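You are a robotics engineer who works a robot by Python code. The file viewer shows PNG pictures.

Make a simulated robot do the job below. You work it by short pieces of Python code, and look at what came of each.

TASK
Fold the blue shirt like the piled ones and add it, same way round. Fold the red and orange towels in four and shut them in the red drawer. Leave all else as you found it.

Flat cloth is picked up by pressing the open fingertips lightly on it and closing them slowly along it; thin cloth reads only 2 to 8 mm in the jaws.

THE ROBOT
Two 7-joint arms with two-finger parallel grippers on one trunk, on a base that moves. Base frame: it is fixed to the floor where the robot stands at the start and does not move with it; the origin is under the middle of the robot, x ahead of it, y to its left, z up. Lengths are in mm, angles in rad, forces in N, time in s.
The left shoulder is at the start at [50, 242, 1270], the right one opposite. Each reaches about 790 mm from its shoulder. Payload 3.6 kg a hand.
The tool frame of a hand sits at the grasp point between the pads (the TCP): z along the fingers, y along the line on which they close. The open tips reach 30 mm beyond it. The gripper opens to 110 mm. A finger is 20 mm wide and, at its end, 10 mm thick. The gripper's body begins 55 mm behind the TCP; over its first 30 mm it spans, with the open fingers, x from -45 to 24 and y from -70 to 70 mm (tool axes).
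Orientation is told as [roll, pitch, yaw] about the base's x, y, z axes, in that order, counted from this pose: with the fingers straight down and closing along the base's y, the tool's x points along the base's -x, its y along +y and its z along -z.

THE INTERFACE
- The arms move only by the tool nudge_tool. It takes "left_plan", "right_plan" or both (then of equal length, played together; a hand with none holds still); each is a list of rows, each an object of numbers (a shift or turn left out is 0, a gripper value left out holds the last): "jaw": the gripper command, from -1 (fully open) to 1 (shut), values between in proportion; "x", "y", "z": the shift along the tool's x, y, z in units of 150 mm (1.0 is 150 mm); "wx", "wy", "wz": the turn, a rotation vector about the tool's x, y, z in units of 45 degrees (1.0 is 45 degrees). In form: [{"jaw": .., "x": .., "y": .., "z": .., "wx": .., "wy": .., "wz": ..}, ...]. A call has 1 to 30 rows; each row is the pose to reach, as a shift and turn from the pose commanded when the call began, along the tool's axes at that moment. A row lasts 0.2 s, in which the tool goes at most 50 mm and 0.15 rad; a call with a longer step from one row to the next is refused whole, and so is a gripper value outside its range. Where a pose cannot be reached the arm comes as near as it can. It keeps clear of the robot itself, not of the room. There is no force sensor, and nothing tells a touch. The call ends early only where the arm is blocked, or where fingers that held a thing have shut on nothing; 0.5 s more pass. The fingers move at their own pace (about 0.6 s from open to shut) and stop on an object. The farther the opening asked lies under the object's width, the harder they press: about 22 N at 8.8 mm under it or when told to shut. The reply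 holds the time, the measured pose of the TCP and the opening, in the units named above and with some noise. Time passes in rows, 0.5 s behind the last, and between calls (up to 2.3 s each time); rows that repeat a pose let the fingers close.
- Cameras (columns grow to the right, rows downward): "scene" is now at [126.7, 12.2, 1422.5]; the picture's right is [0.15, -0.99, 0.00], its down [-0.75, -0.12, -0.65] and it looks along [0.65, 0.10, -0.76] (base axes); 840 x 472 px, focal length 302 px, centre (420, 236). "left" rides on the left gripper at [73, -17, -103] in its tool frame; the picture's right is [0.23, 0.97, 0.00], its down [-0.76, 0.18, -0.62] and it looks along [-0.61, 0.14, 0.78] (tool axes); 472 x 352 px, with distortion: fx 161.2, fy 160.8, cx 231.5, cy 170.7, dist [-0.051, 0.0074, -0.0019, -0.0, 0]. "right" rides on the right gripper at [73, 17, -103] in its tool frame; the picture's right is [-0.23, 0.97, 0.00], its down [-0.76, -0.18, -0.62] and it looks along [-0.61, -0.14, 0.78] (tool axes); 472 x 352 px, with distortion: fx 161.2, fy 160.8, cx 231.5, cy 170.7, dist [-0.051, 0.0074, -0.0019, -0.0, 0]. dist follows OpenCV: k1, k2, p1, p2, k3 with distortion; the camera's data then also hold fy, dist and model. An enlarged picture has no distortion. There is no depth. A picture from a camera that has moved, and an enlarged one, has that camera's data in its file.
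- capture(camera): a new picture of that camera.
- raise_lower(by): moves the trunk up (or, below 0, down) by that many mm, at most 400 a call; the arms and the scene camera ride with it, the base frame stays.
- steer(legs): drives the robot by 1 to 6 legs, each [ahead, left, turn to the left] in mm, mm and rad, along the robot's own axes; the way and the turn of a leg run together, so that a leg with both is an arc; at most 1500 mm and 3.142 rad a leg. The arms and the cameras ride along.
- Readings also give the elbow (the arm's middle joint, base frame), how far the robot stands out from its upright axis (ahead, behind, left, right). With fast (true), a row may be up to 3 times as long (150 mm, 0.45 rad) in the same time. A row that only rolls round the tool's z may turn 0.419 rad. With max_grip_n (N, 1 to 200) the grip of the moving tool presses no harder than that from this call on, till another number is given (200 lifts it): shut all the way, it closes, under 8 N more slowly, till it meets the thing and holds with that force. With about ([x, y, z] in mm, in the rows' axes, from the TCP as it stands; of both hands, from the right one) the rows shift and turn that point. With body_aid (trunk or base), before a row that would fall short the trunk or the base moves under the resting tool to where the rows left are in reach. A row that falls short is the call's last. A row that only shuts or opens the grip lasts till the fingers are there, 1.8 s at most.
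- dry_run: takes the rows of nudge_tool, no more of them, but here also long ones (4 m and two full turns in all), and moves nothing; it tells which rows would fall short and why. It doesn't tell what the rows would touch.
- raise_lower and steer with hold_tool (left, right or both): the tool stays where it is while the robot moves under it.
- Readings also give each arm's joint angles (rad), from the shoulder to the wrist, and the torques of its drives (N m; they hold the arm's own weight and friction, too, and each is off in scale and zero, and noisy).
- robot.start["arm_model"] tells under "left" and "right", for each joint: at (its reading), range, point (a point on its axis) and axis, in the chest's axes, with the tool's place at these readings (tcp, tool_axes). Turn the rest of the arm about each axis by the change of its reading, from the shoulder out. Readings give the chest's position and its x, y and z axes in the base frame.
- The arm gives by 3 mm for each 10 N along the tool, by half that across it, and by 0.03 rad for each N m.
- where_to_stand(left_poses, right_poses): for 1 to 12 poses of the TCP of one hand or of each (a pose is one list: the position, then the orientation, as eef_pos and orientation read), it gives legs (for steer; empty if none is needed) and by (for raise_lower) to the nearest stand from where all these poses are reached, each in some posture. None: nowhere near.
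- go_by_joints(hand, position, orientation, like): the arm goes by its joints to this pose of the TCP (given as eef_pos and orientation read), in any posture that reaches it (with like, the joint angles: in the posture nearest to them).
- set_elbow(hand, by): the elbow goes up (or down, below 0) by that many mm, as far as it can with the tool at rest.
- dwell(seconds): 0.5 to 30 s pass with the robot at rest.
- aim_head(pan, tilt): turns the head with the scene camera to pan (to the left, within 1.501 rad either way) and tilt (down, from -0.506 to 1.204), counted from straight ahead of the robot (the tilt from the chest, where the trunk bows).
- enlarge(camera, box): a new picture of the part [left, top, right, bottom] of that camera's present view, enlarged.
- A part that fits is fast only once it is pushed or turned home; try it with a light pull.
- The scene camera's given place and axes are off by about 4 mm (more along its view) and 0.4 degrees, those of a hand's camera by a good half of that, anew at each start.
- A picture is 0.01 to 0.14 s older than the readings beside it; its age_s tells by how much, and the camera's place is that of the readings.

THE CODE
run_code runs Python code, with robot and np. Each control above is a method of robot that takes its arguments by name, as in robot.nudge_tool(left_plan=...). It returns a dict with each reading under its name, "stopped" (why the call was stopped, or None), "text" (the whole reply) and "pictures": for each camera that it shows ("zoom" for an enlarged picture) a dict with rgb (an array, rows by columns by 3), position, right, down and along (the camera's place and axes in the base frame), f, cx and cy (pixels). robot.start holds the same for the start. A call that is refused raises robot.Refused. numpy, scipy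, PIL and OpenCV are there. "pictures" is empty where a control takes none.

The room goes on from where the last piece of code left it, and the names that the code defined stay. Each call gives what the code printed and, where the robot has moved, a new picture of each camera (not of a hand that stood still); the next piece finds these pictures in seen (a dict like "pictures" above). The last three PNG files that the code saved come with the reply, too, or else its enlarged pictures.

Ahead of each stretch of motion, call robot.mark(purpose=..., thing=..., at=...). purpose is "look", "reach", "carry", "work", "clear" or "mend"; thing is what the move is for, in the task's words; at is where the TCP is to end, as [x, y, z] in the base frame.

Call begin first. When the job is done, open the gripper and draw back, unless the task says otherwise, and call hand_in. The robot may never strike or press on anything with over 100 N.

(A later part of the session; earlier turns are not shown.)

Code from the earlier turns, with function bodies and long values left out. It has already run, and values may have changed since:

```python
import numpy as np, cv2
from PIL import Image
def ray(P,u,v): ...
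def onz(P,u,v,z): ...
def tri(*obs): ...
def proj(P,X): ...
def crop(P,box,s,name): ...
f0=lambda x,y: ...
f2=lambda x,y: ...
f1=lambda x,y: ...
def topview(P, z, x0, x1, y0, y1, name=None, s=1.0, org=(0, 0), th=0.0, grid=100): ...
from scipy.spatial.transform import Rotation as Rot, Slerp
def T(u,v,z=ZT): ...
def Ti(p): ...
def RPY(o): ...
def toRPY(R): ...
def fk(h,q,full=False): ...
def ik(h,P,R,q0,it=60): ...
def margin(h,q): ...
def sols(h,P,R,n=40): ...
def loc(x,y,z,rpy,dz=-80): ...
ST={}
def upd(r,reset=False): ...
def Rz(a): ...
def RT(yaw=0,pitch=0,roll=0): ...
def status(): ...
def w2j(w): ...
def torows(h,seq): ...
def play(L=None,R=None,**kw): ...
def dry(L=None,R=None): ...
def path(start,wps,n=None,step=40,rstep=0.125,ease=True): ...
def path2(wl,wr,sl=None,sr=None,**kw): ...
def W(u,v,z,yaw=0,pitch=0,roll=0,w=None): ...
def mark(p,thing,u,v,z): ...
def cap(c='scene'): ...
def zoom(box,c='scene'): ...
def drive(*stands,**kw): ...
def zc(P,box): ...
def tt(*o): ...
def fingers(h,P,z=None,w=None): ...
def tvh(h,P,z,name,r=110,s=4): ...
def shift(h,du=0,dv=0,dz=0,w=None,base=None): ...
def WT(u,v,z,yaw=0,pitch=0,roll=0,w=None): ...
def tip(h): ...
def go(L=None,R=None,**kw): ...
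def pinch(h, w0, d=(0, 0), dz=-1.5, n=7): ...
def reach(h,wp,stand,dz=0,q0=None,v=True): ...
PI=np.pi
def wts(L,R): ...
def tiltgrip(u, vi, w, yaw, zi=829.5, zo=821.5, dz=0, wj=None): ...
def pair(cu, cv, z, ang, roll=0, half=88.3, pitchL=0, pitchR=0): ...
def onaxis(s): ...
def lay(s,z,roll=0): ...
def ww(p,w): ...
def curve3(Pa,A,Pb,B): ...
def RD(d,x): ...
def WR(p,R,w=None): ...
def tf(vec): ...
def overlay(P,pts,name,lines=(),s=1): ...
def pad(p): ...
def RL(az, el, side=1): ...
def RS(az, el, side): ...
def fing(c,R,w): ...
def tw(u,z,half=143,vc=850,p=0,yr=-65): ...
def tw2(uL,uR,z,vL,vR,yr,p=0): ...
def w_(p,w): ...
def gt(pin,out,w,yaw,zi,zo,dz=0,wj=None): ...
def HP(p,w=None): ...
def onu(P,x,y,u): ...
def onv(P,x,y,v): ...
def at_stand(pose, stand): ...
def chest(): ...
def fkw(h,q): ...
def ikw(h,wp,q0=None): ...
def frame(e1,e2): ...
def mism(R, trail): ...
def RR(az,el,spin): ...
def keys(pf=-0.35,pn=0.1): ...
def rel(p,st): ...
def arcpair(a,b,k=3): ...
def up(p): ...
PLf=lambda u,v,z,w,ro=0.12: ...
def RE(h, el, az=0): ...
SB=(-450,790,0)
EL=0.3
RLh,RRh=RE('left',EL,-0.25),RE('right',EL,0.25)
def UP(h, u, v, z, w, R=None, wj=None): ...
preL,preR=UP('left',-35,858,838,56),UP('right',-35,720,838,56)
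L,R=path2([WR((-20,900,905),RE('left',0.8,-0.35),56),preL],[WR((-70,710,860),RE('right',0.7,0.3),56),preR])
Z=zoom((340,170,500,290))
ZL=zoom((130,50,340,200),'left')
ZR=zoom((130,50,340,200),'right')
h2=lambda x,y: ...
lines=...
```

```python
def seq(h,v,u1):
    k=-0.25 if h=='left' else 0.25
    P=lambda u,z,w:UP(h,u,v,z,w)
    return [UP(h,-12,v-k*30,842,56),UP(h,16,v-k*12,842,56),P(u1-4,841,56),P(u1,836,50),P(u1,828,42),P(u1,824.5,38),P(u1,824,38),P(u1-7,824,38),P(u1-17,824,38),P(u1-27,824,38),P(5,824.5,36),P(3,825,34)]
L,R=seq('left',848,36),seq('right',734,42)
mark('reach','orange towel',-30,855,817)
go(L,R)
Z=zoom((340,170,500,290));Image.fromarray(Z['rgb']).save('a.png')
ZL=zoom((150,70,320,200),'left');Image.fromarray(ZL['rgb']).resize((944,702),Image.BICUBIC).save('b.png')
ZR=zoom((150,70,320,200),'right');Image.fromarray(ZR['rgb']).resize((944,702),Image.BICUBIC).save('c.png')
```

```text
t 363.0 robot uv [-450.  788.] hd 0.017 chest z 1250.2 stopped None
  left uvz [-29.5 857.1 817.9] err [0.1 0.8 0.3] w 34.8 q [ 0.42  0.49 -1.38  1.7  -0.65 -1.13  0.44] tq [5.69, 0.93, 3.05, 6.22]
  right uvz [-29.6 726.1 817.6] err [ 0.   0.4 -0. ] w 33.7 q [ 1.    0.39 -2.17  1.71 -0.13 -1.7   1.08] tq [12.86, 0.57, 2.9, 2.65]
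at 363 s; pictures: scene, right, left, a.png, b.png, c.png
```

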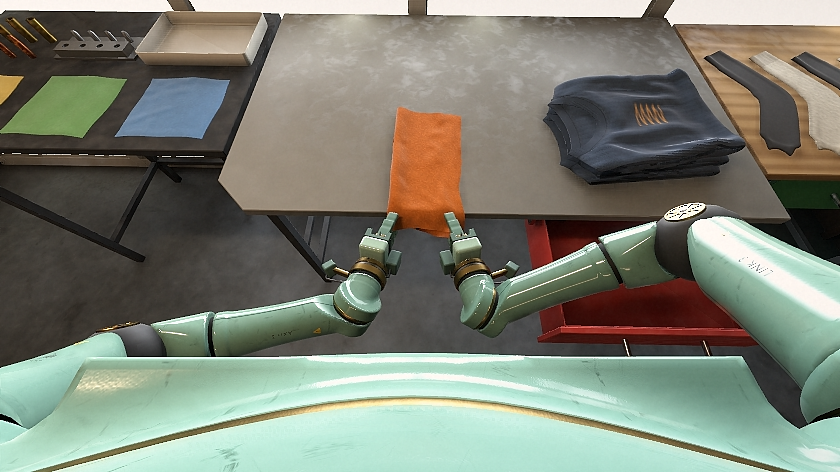

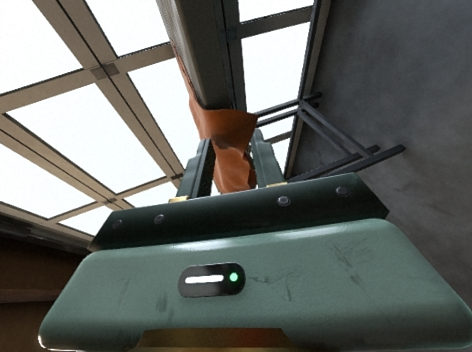

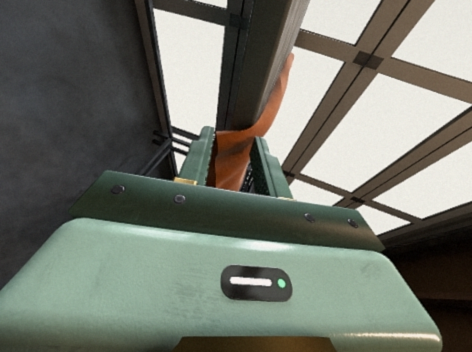

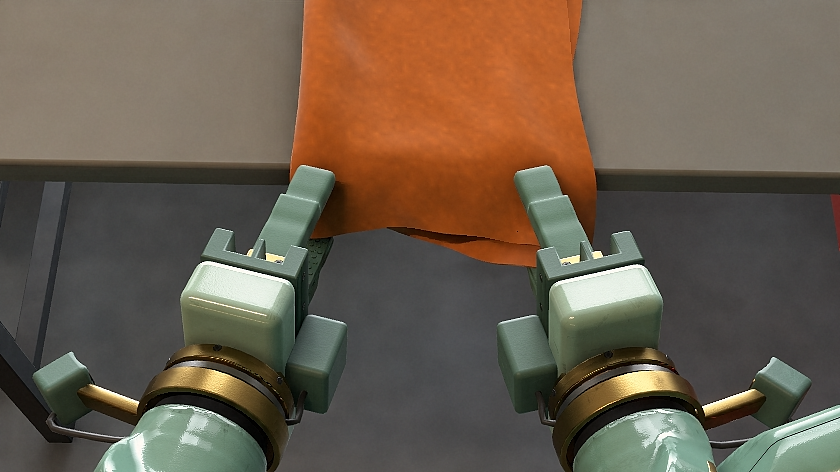

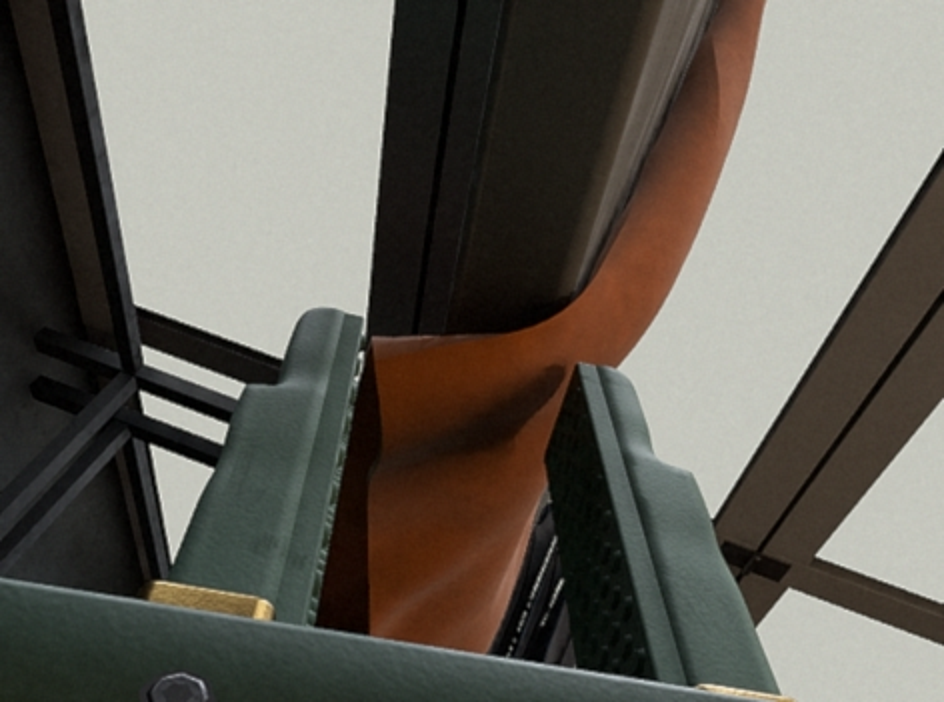

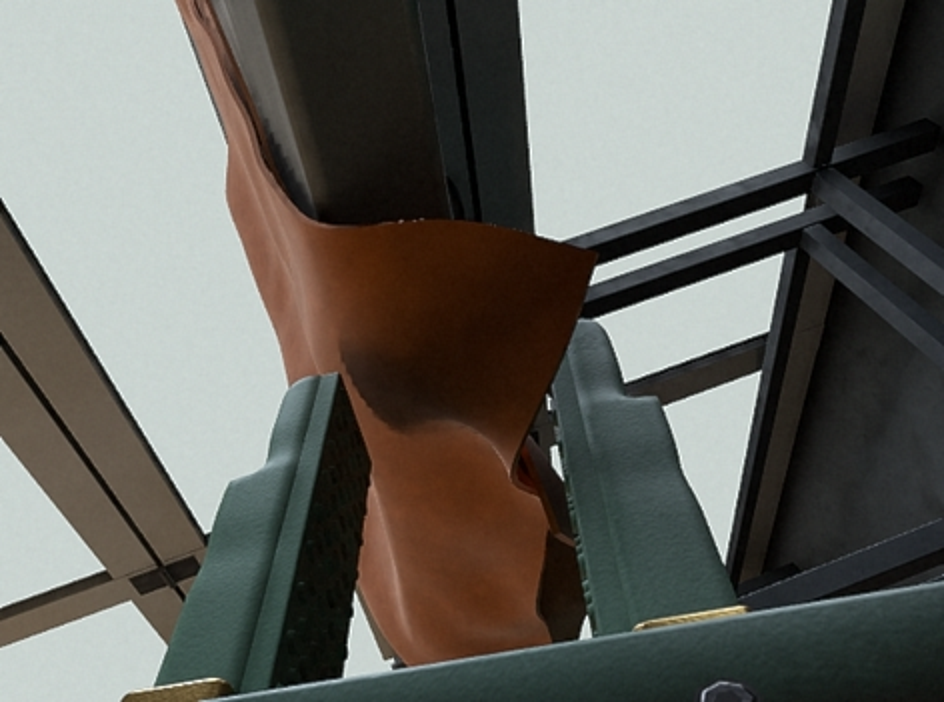

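```python
print('L corner',[onv(ZL,*h2(372,338),v).tolist() for v in(858,862,866)],'L bend',onv(ZL,*h2(540,325),864))
print('L edge',curve3(Z,[(315,238),(335,236),(360,231),(388,228)],ZL,[h2(372,338),h2(378,400),h2(379,460),h2(368,490),h2(368,635)]))
print('R corner',[onv(ZR,*h2(597,252),v).tolist() for v in(692,696,700)])
print('R top edge',curve3(Z,[(535,245),(490,240),(440,233),(400,228)],ZR,[h2(597,252),h2(560,370),h2(512,470),h2(540,500),h2(548,540),h2(537,600),h2(550,640)]))
print('R low edge',curve3(Z,[(535,267),(490,263),(450,250)],ZR,[h2(525,440),h2(560,490),h2(578,545),h2(585,630)]))
for h in('left','right'): print(h,[Ti(F[:2].mean(0)).round(1).tolist() for F in fingers(h,Z)])
```

```text
L corner [[-1.0, 858.0, 793.0], [-6.0, 862.0, 794.0], [-10.0, 866.0, 796.0]] L bend [ 10. 864. 819.]
L edge [([-20.0, 854.0, 802.0], 0.0), ([-18.0, 843.0, 801.0], 0.0), ([-14.0, 829.0, 800.0], 0.0), ([-11.0, 814.0, 800.0], 0.1)]
R corner [[-29.0, 692.0, 793.0], [-23.0, 696.0, 790.0], [-18.0, 700.0, 788.0]]
R top edge [([-24.0, 732.0, 805.0], 0.0), ([-18.0, 757.0, 799.0], 0.0), ([-15.0, 785.0, 802.0], 0.1), ([-11.0, 807.0, 798.0], 0.0)]
R low edge [([-35.0, 733.0, 801.0], 0.0), ([-32.0, 757.0, 798.0], 0.0), ([-22.0, 779.0, 794.0], 0.0)]
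left [[-6.7, 851.3, 792.4], [3.3, 848.8, 825.6]]
right [[3.0, 734.5, 824.9], [-6.6, 731.9, 792.7]]
at 363 s; pictures: none, as the robot has not moved
```

```python
def cl(h,v): return [UP(h,4,v,827,28),UP(h,4,v,828,21),UP(h,4,v,828,14),UP(h,4,v,828,7,wj=0),UP(h,4,v,828,4,wj=0),UP(h,4,v,828,4,wj=0)]
go(cl('left',848),cl('right',734))
Z=zoom((340,170,500,290));Image.fromarray(Z['rgb']).save('a.png')
ZL=zoom((150,70,320,200),'left');Image.fromarray(ZL['rgb']).resize((944,702),Image.BICUBIC).save('b.png')
ZR=zoom((150,70,320,200),'right');Image.fromarray(ZR['rgb']).resize((944,702),Image.BICUBIC).save('c.png')
```

```text
t 364.5 robot uv [-450.  788.] hd 0.017 chest z 1250.4 stopped None
  left uvz [-24.7 855.6 834.8] err [-0.4  0.3 -0.2] w 3.3 q [ 0.44  0.5  -1.37  1.75 -0.61 -1.14  0.38] tq [6.3, 0.45, 3.16, 5.45]
  right uvz [-24.7 726.6 835.4] err [-0.3 -0.2  0.4] w 2.9 q [ 1.04  0.4  -2.17  1.77 -0.09 -1.71  1.06] tq [11.79, -0.32, 3.31, 2.33]
at 364 s; pictures: scene, right, left, a.png, b.png, c.png
```

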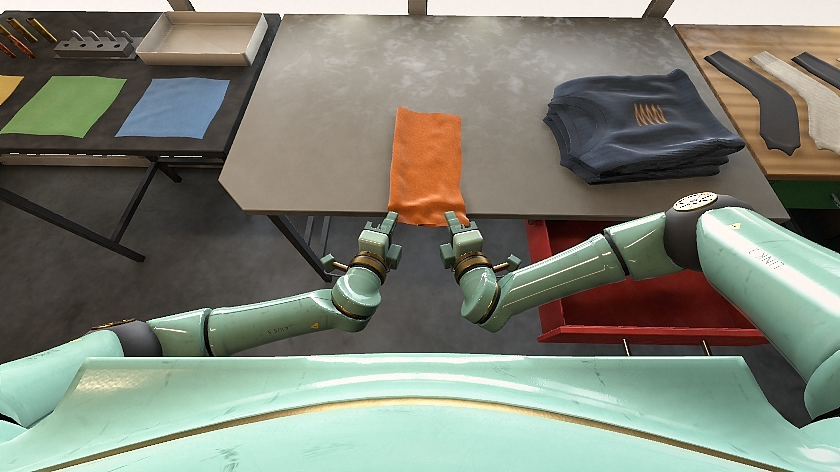

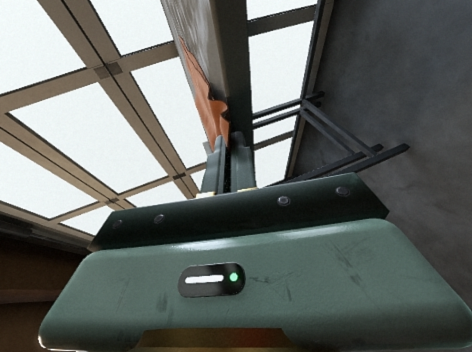

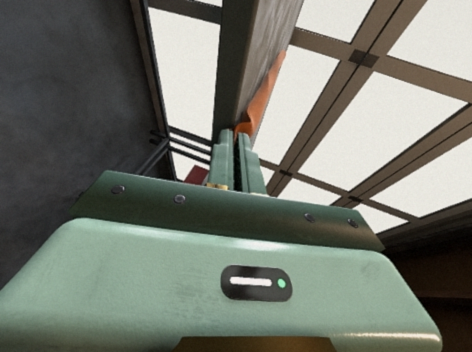

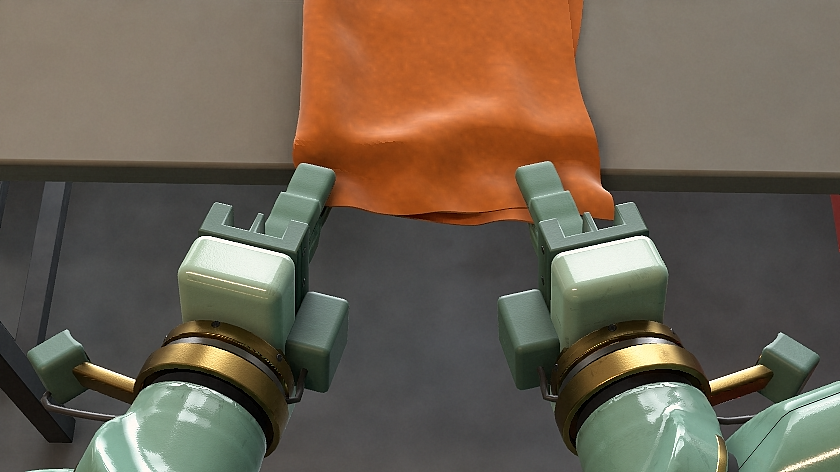

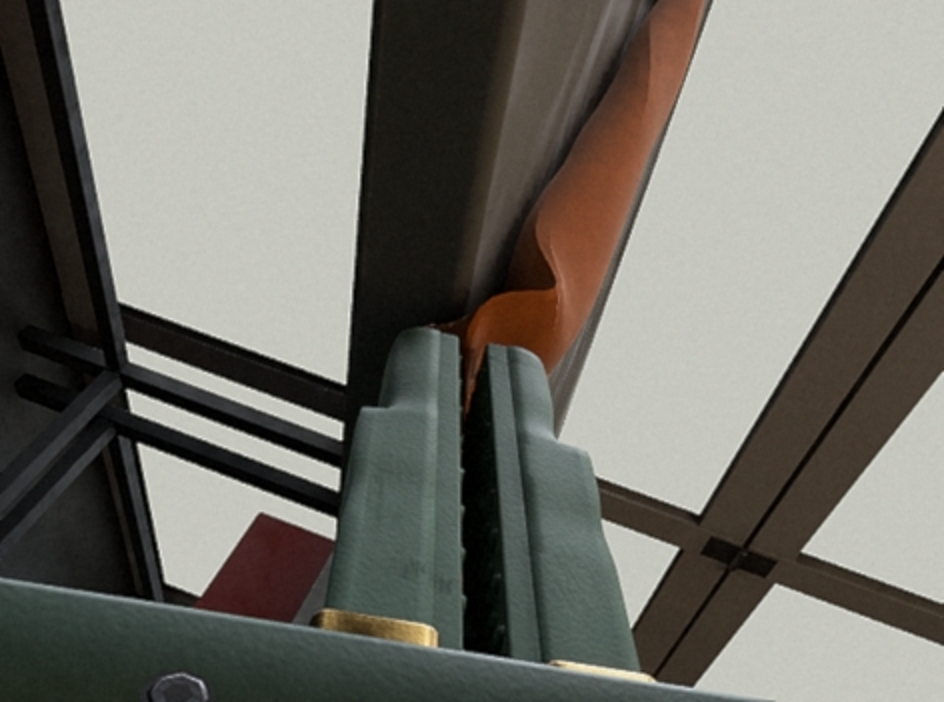

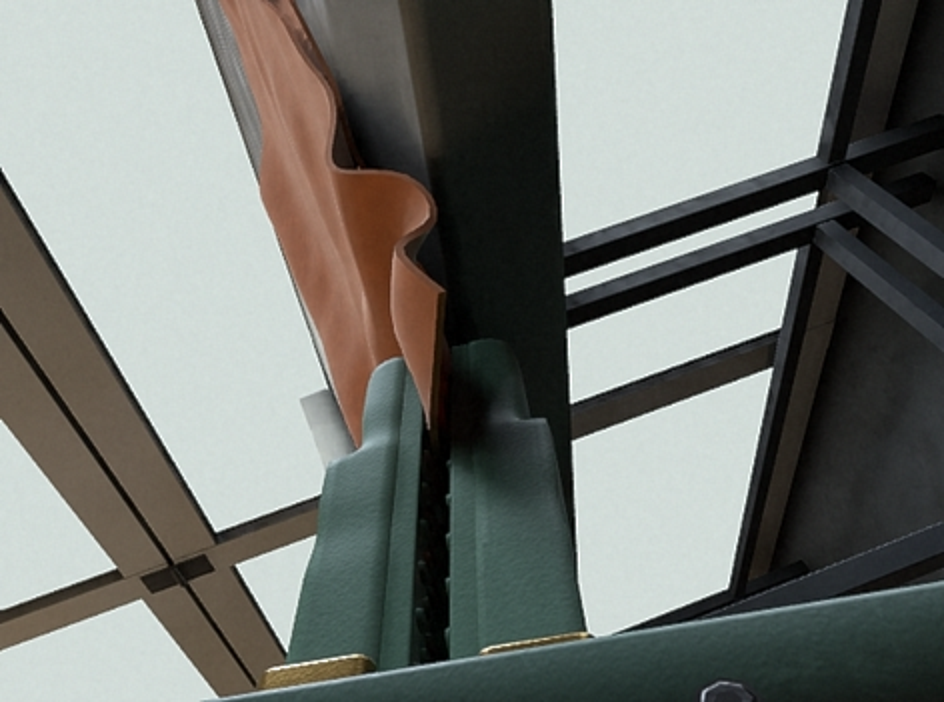

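```python
def RV(h,pitch,lean):
    # vertical grip, camera outward; lean = fingers inward, in the cloth's plane
    R=RT(-PI/2 if h=='left' else PI/2,pitch,0);return R@Rot.from_euler('y',-lean).as_matrix()
print(tf(RV('left',0,.25)[:,2]).round(2),tf(RV('right',0,.25)[:,2]).round(2),np.degrees(Rot.from_matrix(RV('left',-1.27,.24).T@RLh).magnitude()))
def pairw(u,vc,z,pitch,ll=.25,lr=.25,sp=116,w=0):
    return WR((u,vc+sp/2,z),RV('left',pitch,ll),w),WR((u,vc-sp/2,z),RV('right',pitch,lr),w)
P=[pairw(10,791,880,-1.05),pairw(40,791,1000,-0.6),pairw(30,791,1130,-0.2),pairw(-40,790,1185,0),pairw(-140,788,1185,0,.27,.18)]
L,R=path2([p[0] for p in P],[p[1] for p in P]);print(len(L))
mark('carry','orange towel',-140,850,1214)
go(L,R)
```

```text
[ 0.   -0.25 -0.97] [ 0.    0.25 -0.97] 4.2290944604169045
16
t 368.1 robot uv [-450.  788.] hd 0.017 chest z 1250.2 stopped None
  left uvz [-139.9  854.4 1213.9] err [ 0.1  0.4 -0. ] w 2.6 q [ 1.71  0.51 -1.05  2.21  2.62 -2.11  0.91] tq [10.87, 1.22, 5.7, -1.76]
  right uvz [-140.4  724.8 1214.2] err [-0.4  0.2 -0.3] w 2.9 q [ 2.34  0.58 -1.71  2.2   2.62 -1.52  0.43] tq [12.24, -0.32, 3.37, -4.79]
at 368 s; pictures: scene, right, left
```

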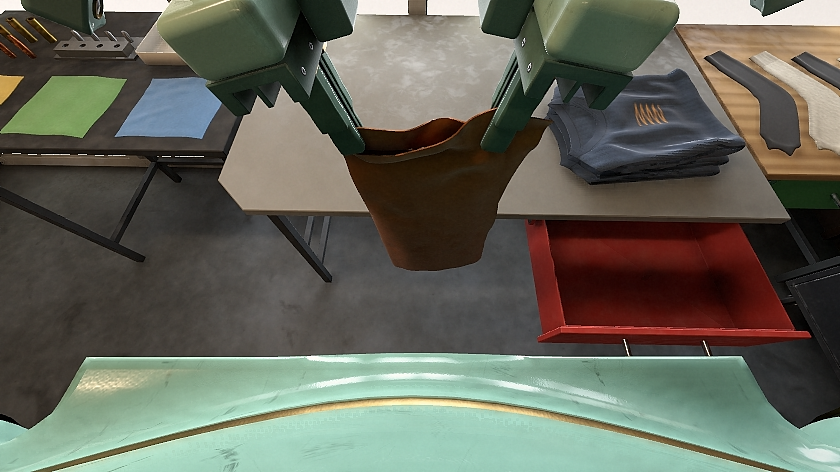

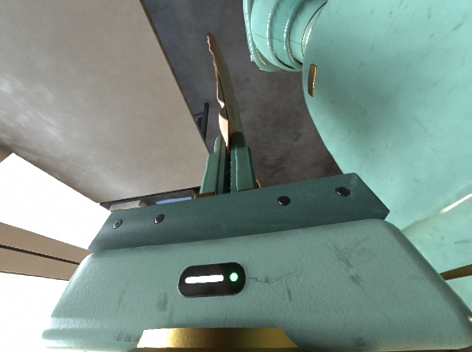

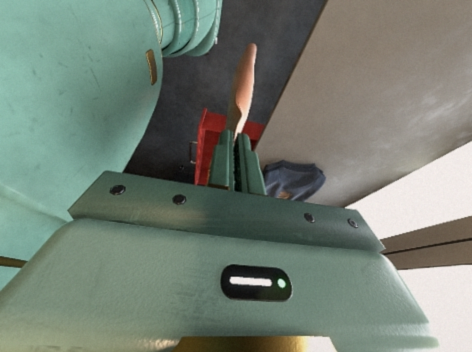

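```python
mark('carry','orange towel',-172,294,1214)
drive((-483,700,0),(-483,228,0))
print(tip('left'),tip('right'))
Z=zoom((230,170,600,370));Image.fromarray(Z['rgb']).save('a.png')
ZL=zoom((150,10,320,150),'left');Image.fromarray(ZL['rgb']).resize((944,702),Image.BICUBIC).save('b.png')
ZR=zoom((150,10,320,150),'right');Image.fromarray(ZR['rgb']).resize((944,702),Image.BICUBIC).save('c.png')
```

```text
legs [[-33.82, -87.48, -0.02], [-0.0, -472.0, 0.0]]
t 373.7 robot uv [-481.  224.] hd 0.003 chest z 1250.7 stopped None
  left uvz [-172.1  287.  1213.3] err [0. 0. 0.] w 2.6 q [ 1.71  0.51 -1.05  2.21  2.61 -2.11  0.91] tq [11.01, 0.62, 5.33, -1.35]
  right uvz [-173.5  157.5 1214.7] err [0. 0. 0.] w 2.9 q [ 2.34  0.58 -1.71  2.2   2.62 -1.52  0.42] tq [12.98, 0.13, 3.64, -4.65]
[-172.16004883  278.89307966 1184.40293481] [-173.49821241  162.76848348 1185.17406553]
at 375 s; pictures: scene, right, left, a.png, b.png, c.png
```

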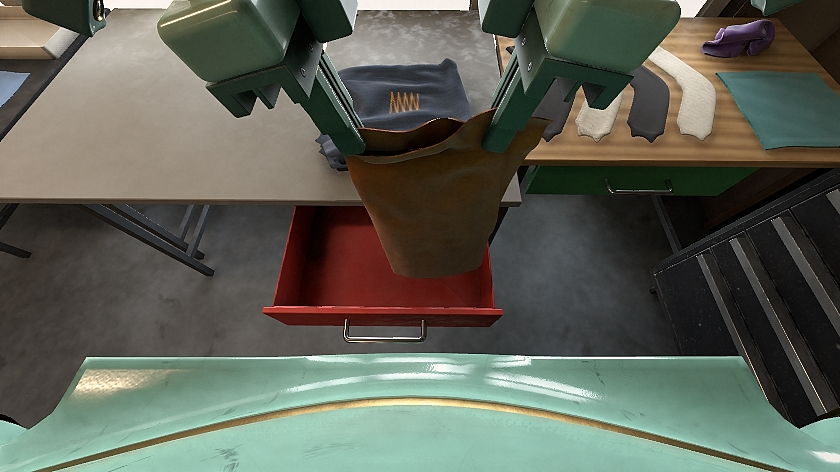

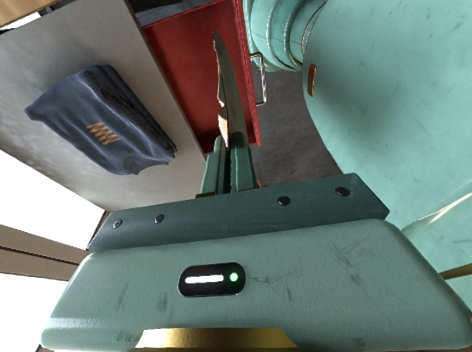

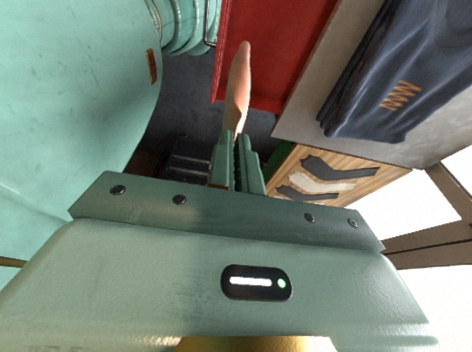

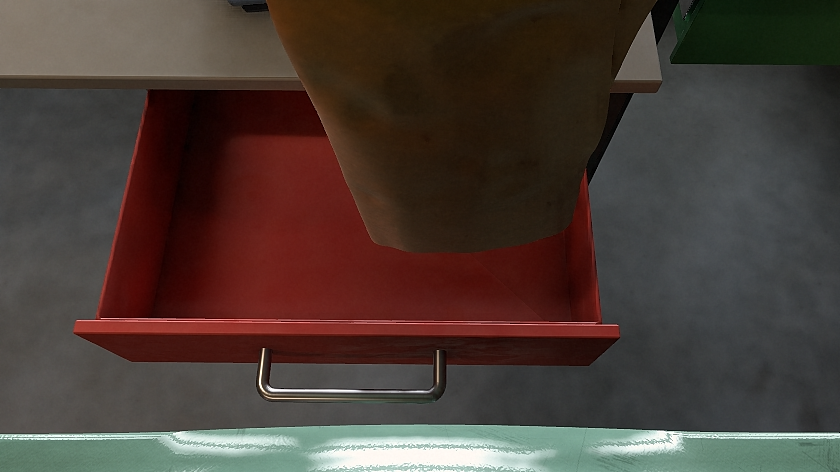

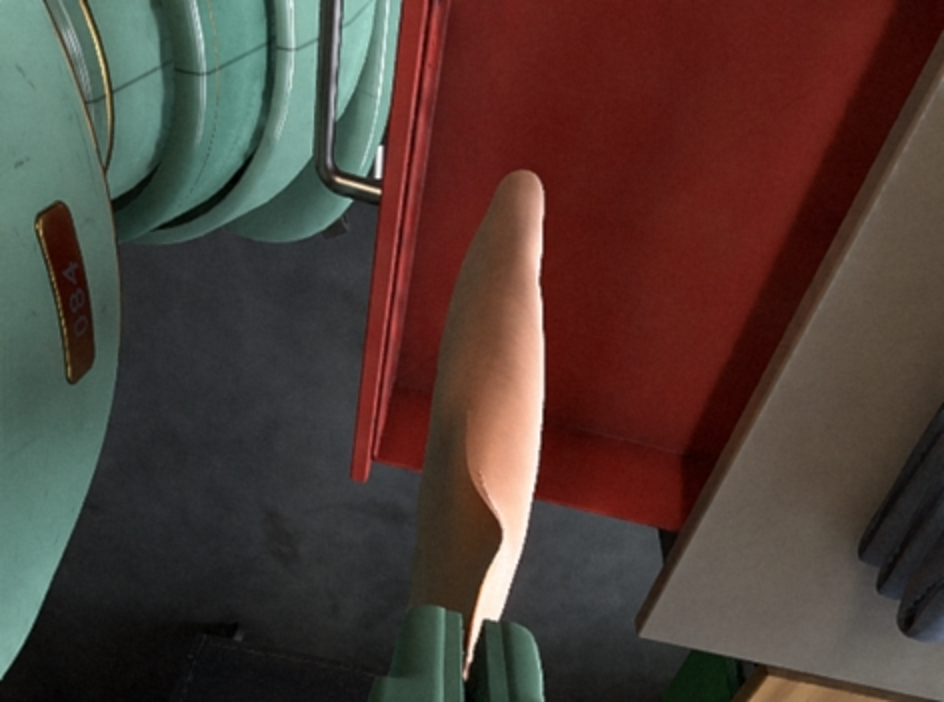

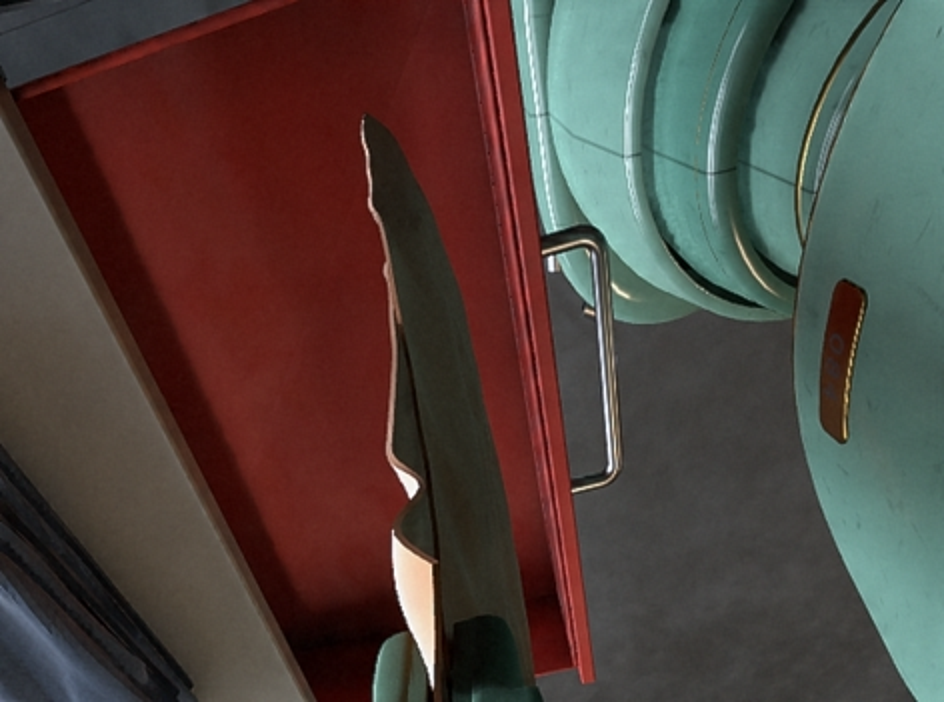

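```python
print('low R',tt((Z,569,228),(ZR,*h2(366,114))),'low L',tt((Z,373,241),(ZL,*h2(523,171))))
print('panel top right',tt((Z,618,324),(ZL,*h2(367,481))),'left',tt((Z,77,320),(ZR,*h2(582,683))))
print('side wall top right',tt((Z,601,322),(ZL,*h2(375,459))),'left',tt((Z,98,318),(ZR,*h2(572,667))))
print('floor right',curve3(Z,[(568,260),(571,310)],ZL,[h2(393,387),h2(545,421),h2(690,457)]))
print('floor left',curve3(Z,[(178,180),(165,255)],ZR,[h2(280,655),h2(375,636),h2(555,595)]))
print('table corner',tt((Z,661,80),(ZL,*h2(640,636))))
```

```text
low R (array([-159. ,  112.1,  861.3]), [2.3, 2.3]) low L (array([-160. ,  274.1,  837.9]), [0.9, 0.9])
panel top right (array([-216.4,   62.1,  783.5]), [0.1, 0.1]) left (array([-217.9,  535.3,  776.5]), [5.3, 5.3])
side wall top right (array([-213. ,   74.9,  774.9]), [0.5, 0.5]) left (array([-212.4,  523.8,  764.4]), [4.4, 4.4])
floor right [([-118.0, 76.0, 664.0], 0.1), ([-176.0, 80.0, 674.0], 0.1)]
floor left [([-5.0, 535.0, 626.0], 0.0), ([-104.0, 530.0, 635.0], 0.1)]
table corner (array([ 19.4,  -1.6, 811.9]), [0.3, 0.3])
at 375 s; pictures: none, as the robot has not moved
```

```python
print('edge L',Ti(onz(ZL,*h2(650,620),822)).round(),Ti(onz(ZL,*h2(900,145),822)).round(),'R',Ti(onz(ZR,*h2(40,190),822)).round(),Ti(onz(ZR,*h2(280,680),822)).round(),'scene',Ti(onz(Z,200,78,822)).round(),Ti(onz(Z,655,80,822)).round())
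for z in(790,800):
    print(z,'panel inner L',Ti(onz(ZL,*h2(367,481),z)).round(),Ti(onz(ZL,*h2(432,5),z)).round(),'R',Ti(onz(ZR,*h2(582,683),z)).round(),Ti(onz(ZR,*h2(490,5),z)).round(),'scene',Ti(onz(Z,618,324,z)).round(),Ti(onz(Z,77,320,z)).round())
print('stereo L-R: handle',tt((ZL,*h2(380,188)),(ZR,*h2(543,245))))
```

```text
edge L [ 16.  24. 822.] [ 12. 318. 822.] R [  7. 103. 822.] [ 17. 421. 822.] scene [ 13. 453. 822.] [ 13.   8. 822.]
790 panel inner L [-216.   66.  790.] [-214.  311.  790.] R [-221.  518.  790.] [-224.   95.  790.] scene [-218.   64.  790.] [-217.  533.  790.]
800 panel inner L [-216.   73.  800.] [-214.  313.  800.] R [-220.  509.  800.] [-224.   94.  800.] scene [-220.   66.  800.] [-219.  527.  800.]
stereo L-R: handle (array([-238.7,  213.7,  707.5]), [2.8, 2.8])
at 375 s; pictures: none, as the robot has not moved
```

```python
def pw(u,vc,z,pitch,ll=.27,lr=.14,sp=121,w=0,dzr=0,dur=0):
    return WR((u,vc+sp/2,z),RV('left',pitch,ll),w),WR((u+dur,vc-sp/2,z+dzr),RV('right',pitch,lr),w)
P=[pw(-183,232,1100,0,dzr=-4),pw(-183,233,1046,0,dzr=-6),pw(-150,233,1005,0.05,dzr=-6),pw(-2,233,846,0,dzr=-6)]
L,R=path2([p[0] for p in P],[p[1] for p in P],step=32);print(len(L))
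mark('work','orange towel',-2,301,875)
go(L,R)
Z=zoom((290,170,560,340));Image.fromarray(Z['rgb']).save('a.png')
ZL=zoom((110,40,320,200),'left');Image.fromarray(ZL['rgb']).resize((944,702),Image.BICUBIC).save('b.png')
ZR=zoom((150,40,360,200),'right');Image.fromarray(ZR['rgb']).resize((944,702),Image.BICUBIC).save('c.png')
```

```text
15
t 378.0 robot uv [-481.  224.] hd 0.003 chest z 1250.7 stopped None
  left uvz [ -2.  299.9 873.6] err [-0.  -1.6 -1.3] w 2.6 q [ 0.83  0.34 -0.93  1.49  1.53 -1.84 -0.16] tq [13.44, 1.07, 4.93, 3.8]
  right uvz [ -3.2 167.2 868.5] err [-1.2 -1.1 -1.2] w 2.9 q [ 1.49  0.32 -1.95  1.44  1.84 -1.16 -0.11] tq [20.04, 2.06, 3.55, -0.57]
at 378 s; pictures: scene, right, left, a.png, b.png, c.png
```

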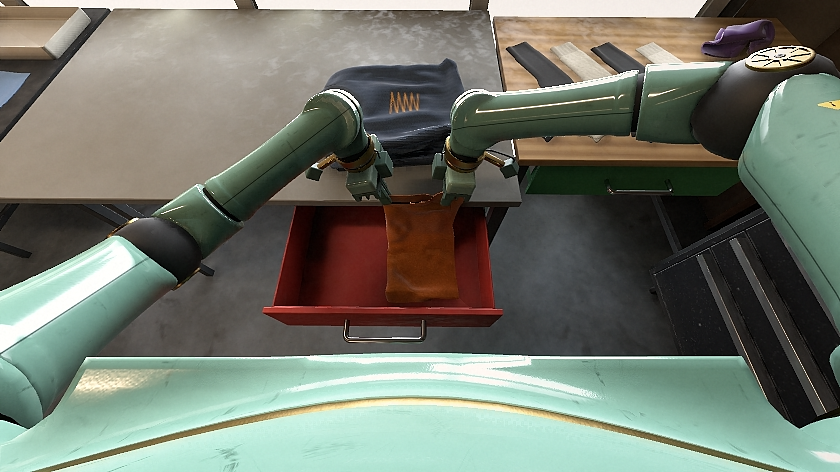

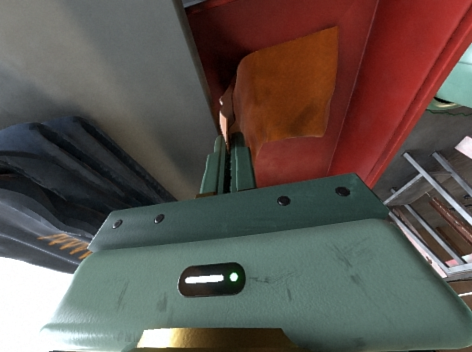

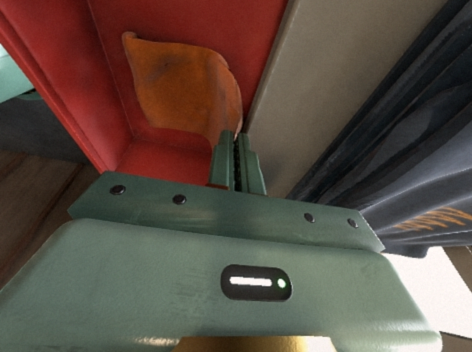

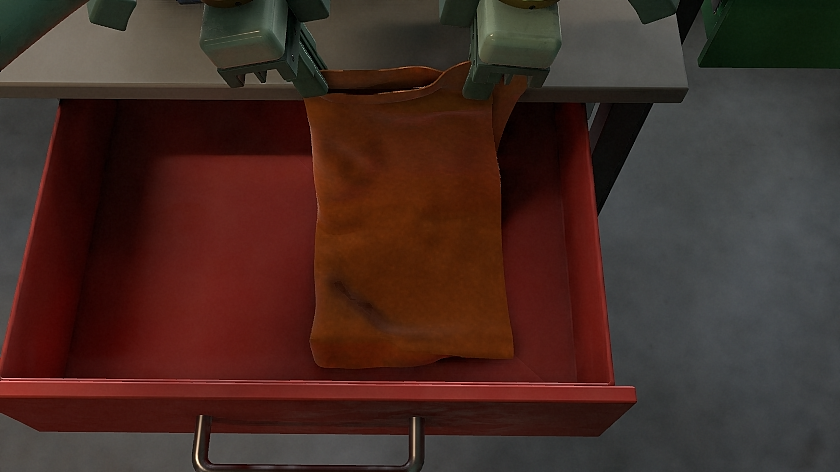

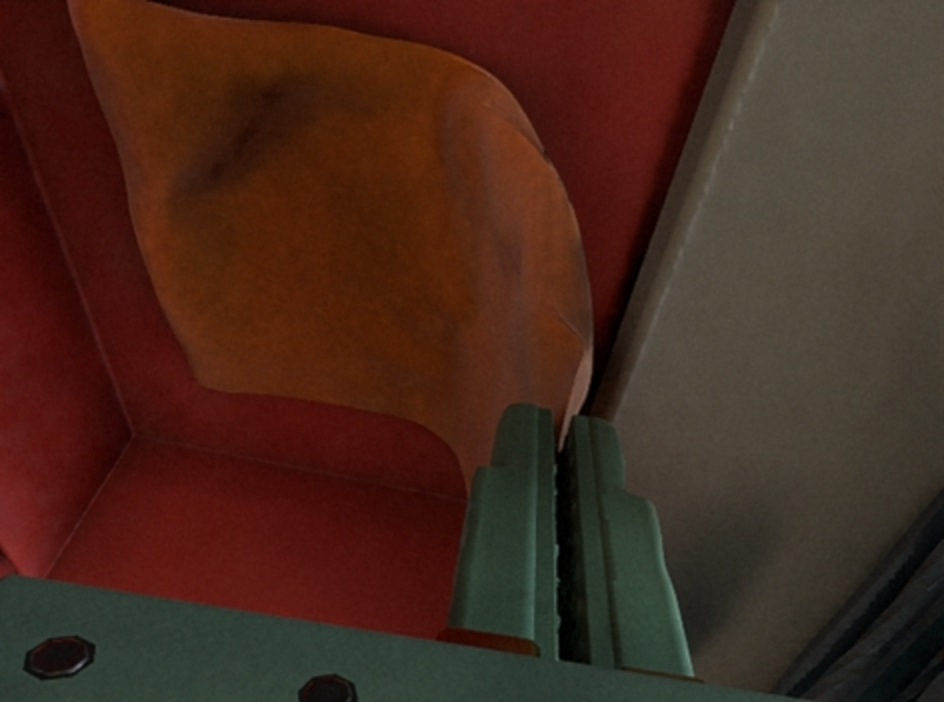

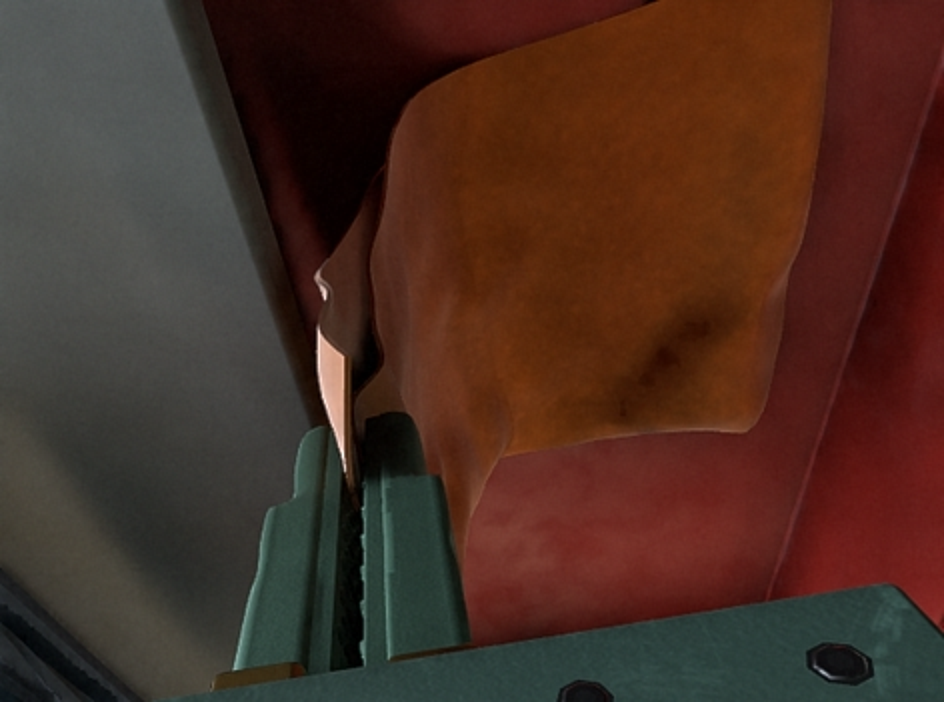

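```python
PL,PR,PS=seen['left'],seen['right'],seen['scene']
print('front right',tt((Z,513,358),(ZL,*h2(203,385))),tt((Z,513,358),(PR,337,27)),tt((ZL,*h2(203,385)),(PR,337,27)))
print('front left',tt((Z,318,367),(ZR,*h2(752,430))),tt((Z,318,367),(PL,124,33)),tt((ZR,*h2(752,430)),(PL,124,33)))
for z in(675,682): print(z,'floor corner',Ti(onz(ZL,*h2(133,434),z)).round(),'front foot',Ti(onz(ZR,*h2(850,350),z)).round(),Ti(onz(Z,572,300,z)).round(), Ti(onz(Z,85,280,z)).round())
```

```text
front right (array([-165.9,  132.6,  674.2]), [1.4, 1.4]) (array([-167.9,  132.9,  676.2]), [0.9, 0.9]) (array([-166.4,  132. ,  675.8]), [1.8, 1.8])
front left (array([-174.9,  304. ,  690.6]), [7.1, 7.1]) (array([-175.3,  300.6,  673.1]), [0.0, 0.0]) (array([-166.9,  307.1,  693.4]), [2.5, 2.5])
675 floor corner [-212.   83.  675.] front foot [-218.  287.  675.] [-115.   79.  675.] [-98. 513. 675.]
682 floor corner [-207.   91.  682.] front foot [-213.  282.  682.] [-117.   80.  682.] [-101.  510.  682.]
at 378 s; pictures: none, as the robot has not moved
```

```python
P=[pw(-14,232,822,0,dzr=-4),pw(-60,231,793,0.08,dzr=-3,dur=3),pw(-112,229,748,0.2,dzr=-2,dur=8),pw(-149,228,706,0.28,lr=.1,dur=12),pw(-157,228,690,0.3,lr=.1,dur=13)]
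L,R=path2([p[0] for p in P],[p[1] for p in P],step=30);print(len(L))
mark('work','orange towel',-148,296,718)
go(L,R)
Z=zoom((330,200,530,330));Image.fromarray(Z['rgb']).save('a.png')
ZL=zoom((130,40,380,220),'left');Image.fromarray(ZL['rgb']).resize((944,702),Image.BICUBIC).save('b.png')
ZR=zoom((90,40,340,220),'right');Image.fromarray(ZR['rgb']).resize((944,702),Image.BICUBIC).save('c.png')
```

```text
9
t 380.5 robot uv [-481.  224.] hd 0.003 chest z 1249.5 stopped None
  left uvz [-148.1  295.1  718.5] err [ 0.4 -1.4  0.9] w 2.6 q [ 0.52  0.33 -1.03  1.38  1.44 -1.63 -0.28] tq [8.01, 1.7, 2.57, 4.39]
  right uvz [-136.9  163.9  719.1] err [-1.7 -0.6  0.6] w 2.9 q [ 1.16  0.24 -2.04  1.29  1.85 -1.08 -0.18] tq [15.69, 1.43, 2.7, -0.1]
at 381 s; pictures: scene, right, left, a.png, b.png, c.png
```

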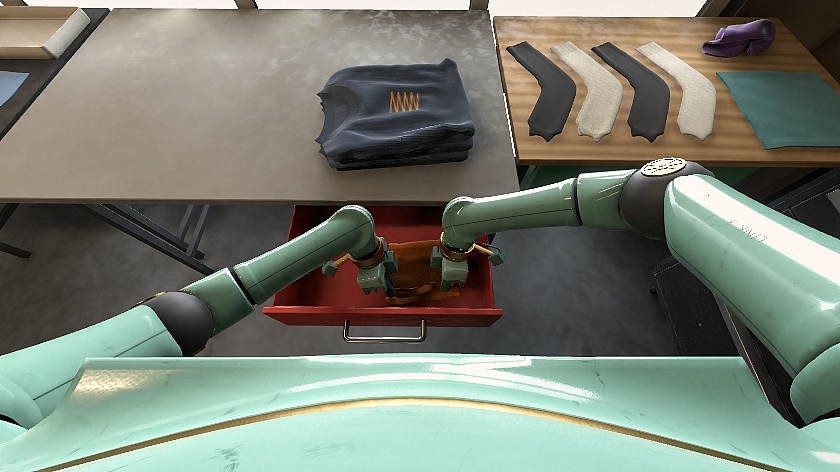

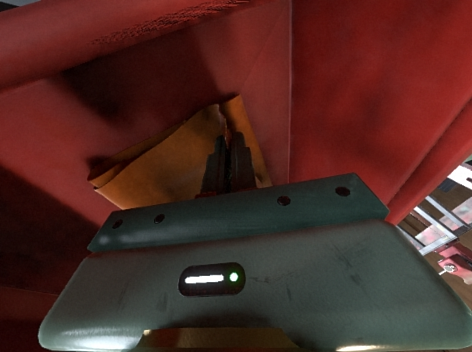

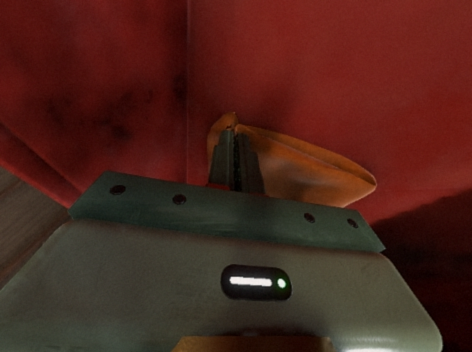

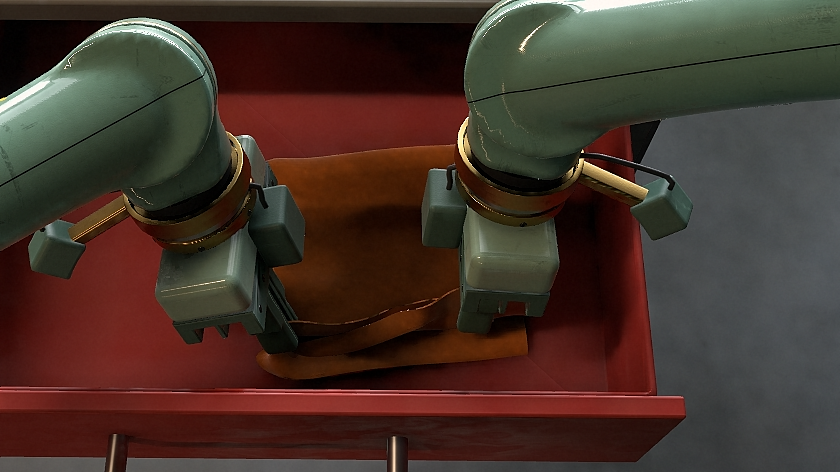

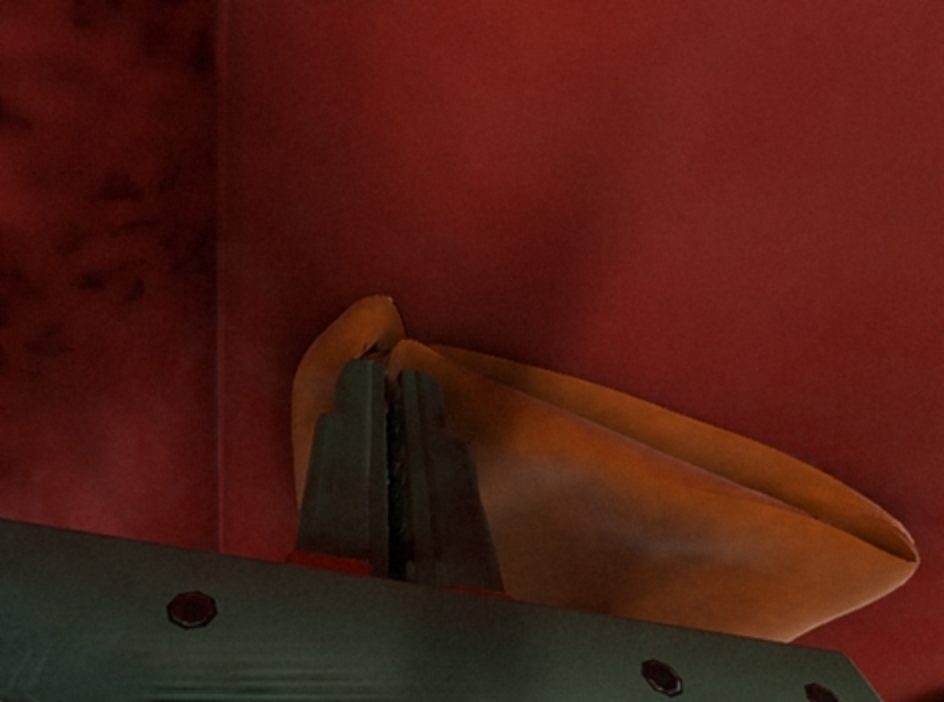

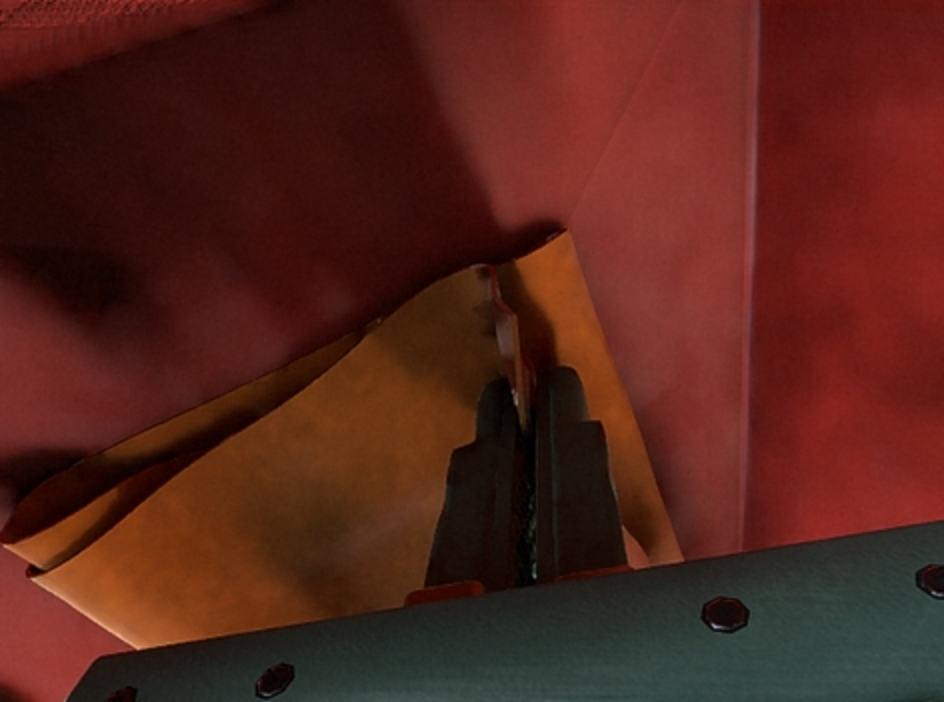

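```python
f=lambda u,z,w,p=0.3:pw(u,228,z,p,lr=.1,dur=13,w=w)
P=[f(-157,689,20),f(-158,690,22),f(-164,694,22),f(-171,704,22),f(-174,725,22)]
L,R=[p[0] for p in P],[p[1] for p in P]
e=pw(-170,228,880,0.0,sp=260,ll=.15,lr=.1,w=30);m=pw(-172,228,790,0.2,sp=130,lr=.1,w=26)
l2,r2=path2([m[0],e[0]],[m[1],e[1]],sl=L[-1][:2],sr=R[-1][:2])
mark('clear','orange towel',-170,362,910)
go(L+l2,R+r2)
Z=zoom((350,215,500,320));Image.fromarray(Z['rgb']).save('a.png')
ZL=zoom((140,30,340,180),'left');Image.fromarray(ZL['rgb']).resize((944,702),Image.BICUBIC).save('b.png')
ZR=zoom((130,30,330,180),'right');Image.fromarray(ZR['rgb']).resize((944,702),Image.BICUBIC).save('c.png')
```

```text
t 383.4 robot uv [-481.  224.] hd 0.003 chest z 1249.9 stopped None
  left uvz [-169.7  361.4  909.7] err [ 0.3 -1.1  0. ] w 29.7 q [ 0.68  0.72 -1.05  2.26  1.62 -2.06  0.39] tq [8.62, 2.85, 3.98, 4.19]
  right uvz [-170.3   93.8  909.6] err [-0.3 -1.2 -0.3] w 29.7 q [ 1.67  0.64 -2.16  2.26  1.49 -1.21  0.49] tq [13.47, 0.5, 3.9, 1.38]
at 383 s; pictures: scene, right, left, a.png, b.png, c.png
```

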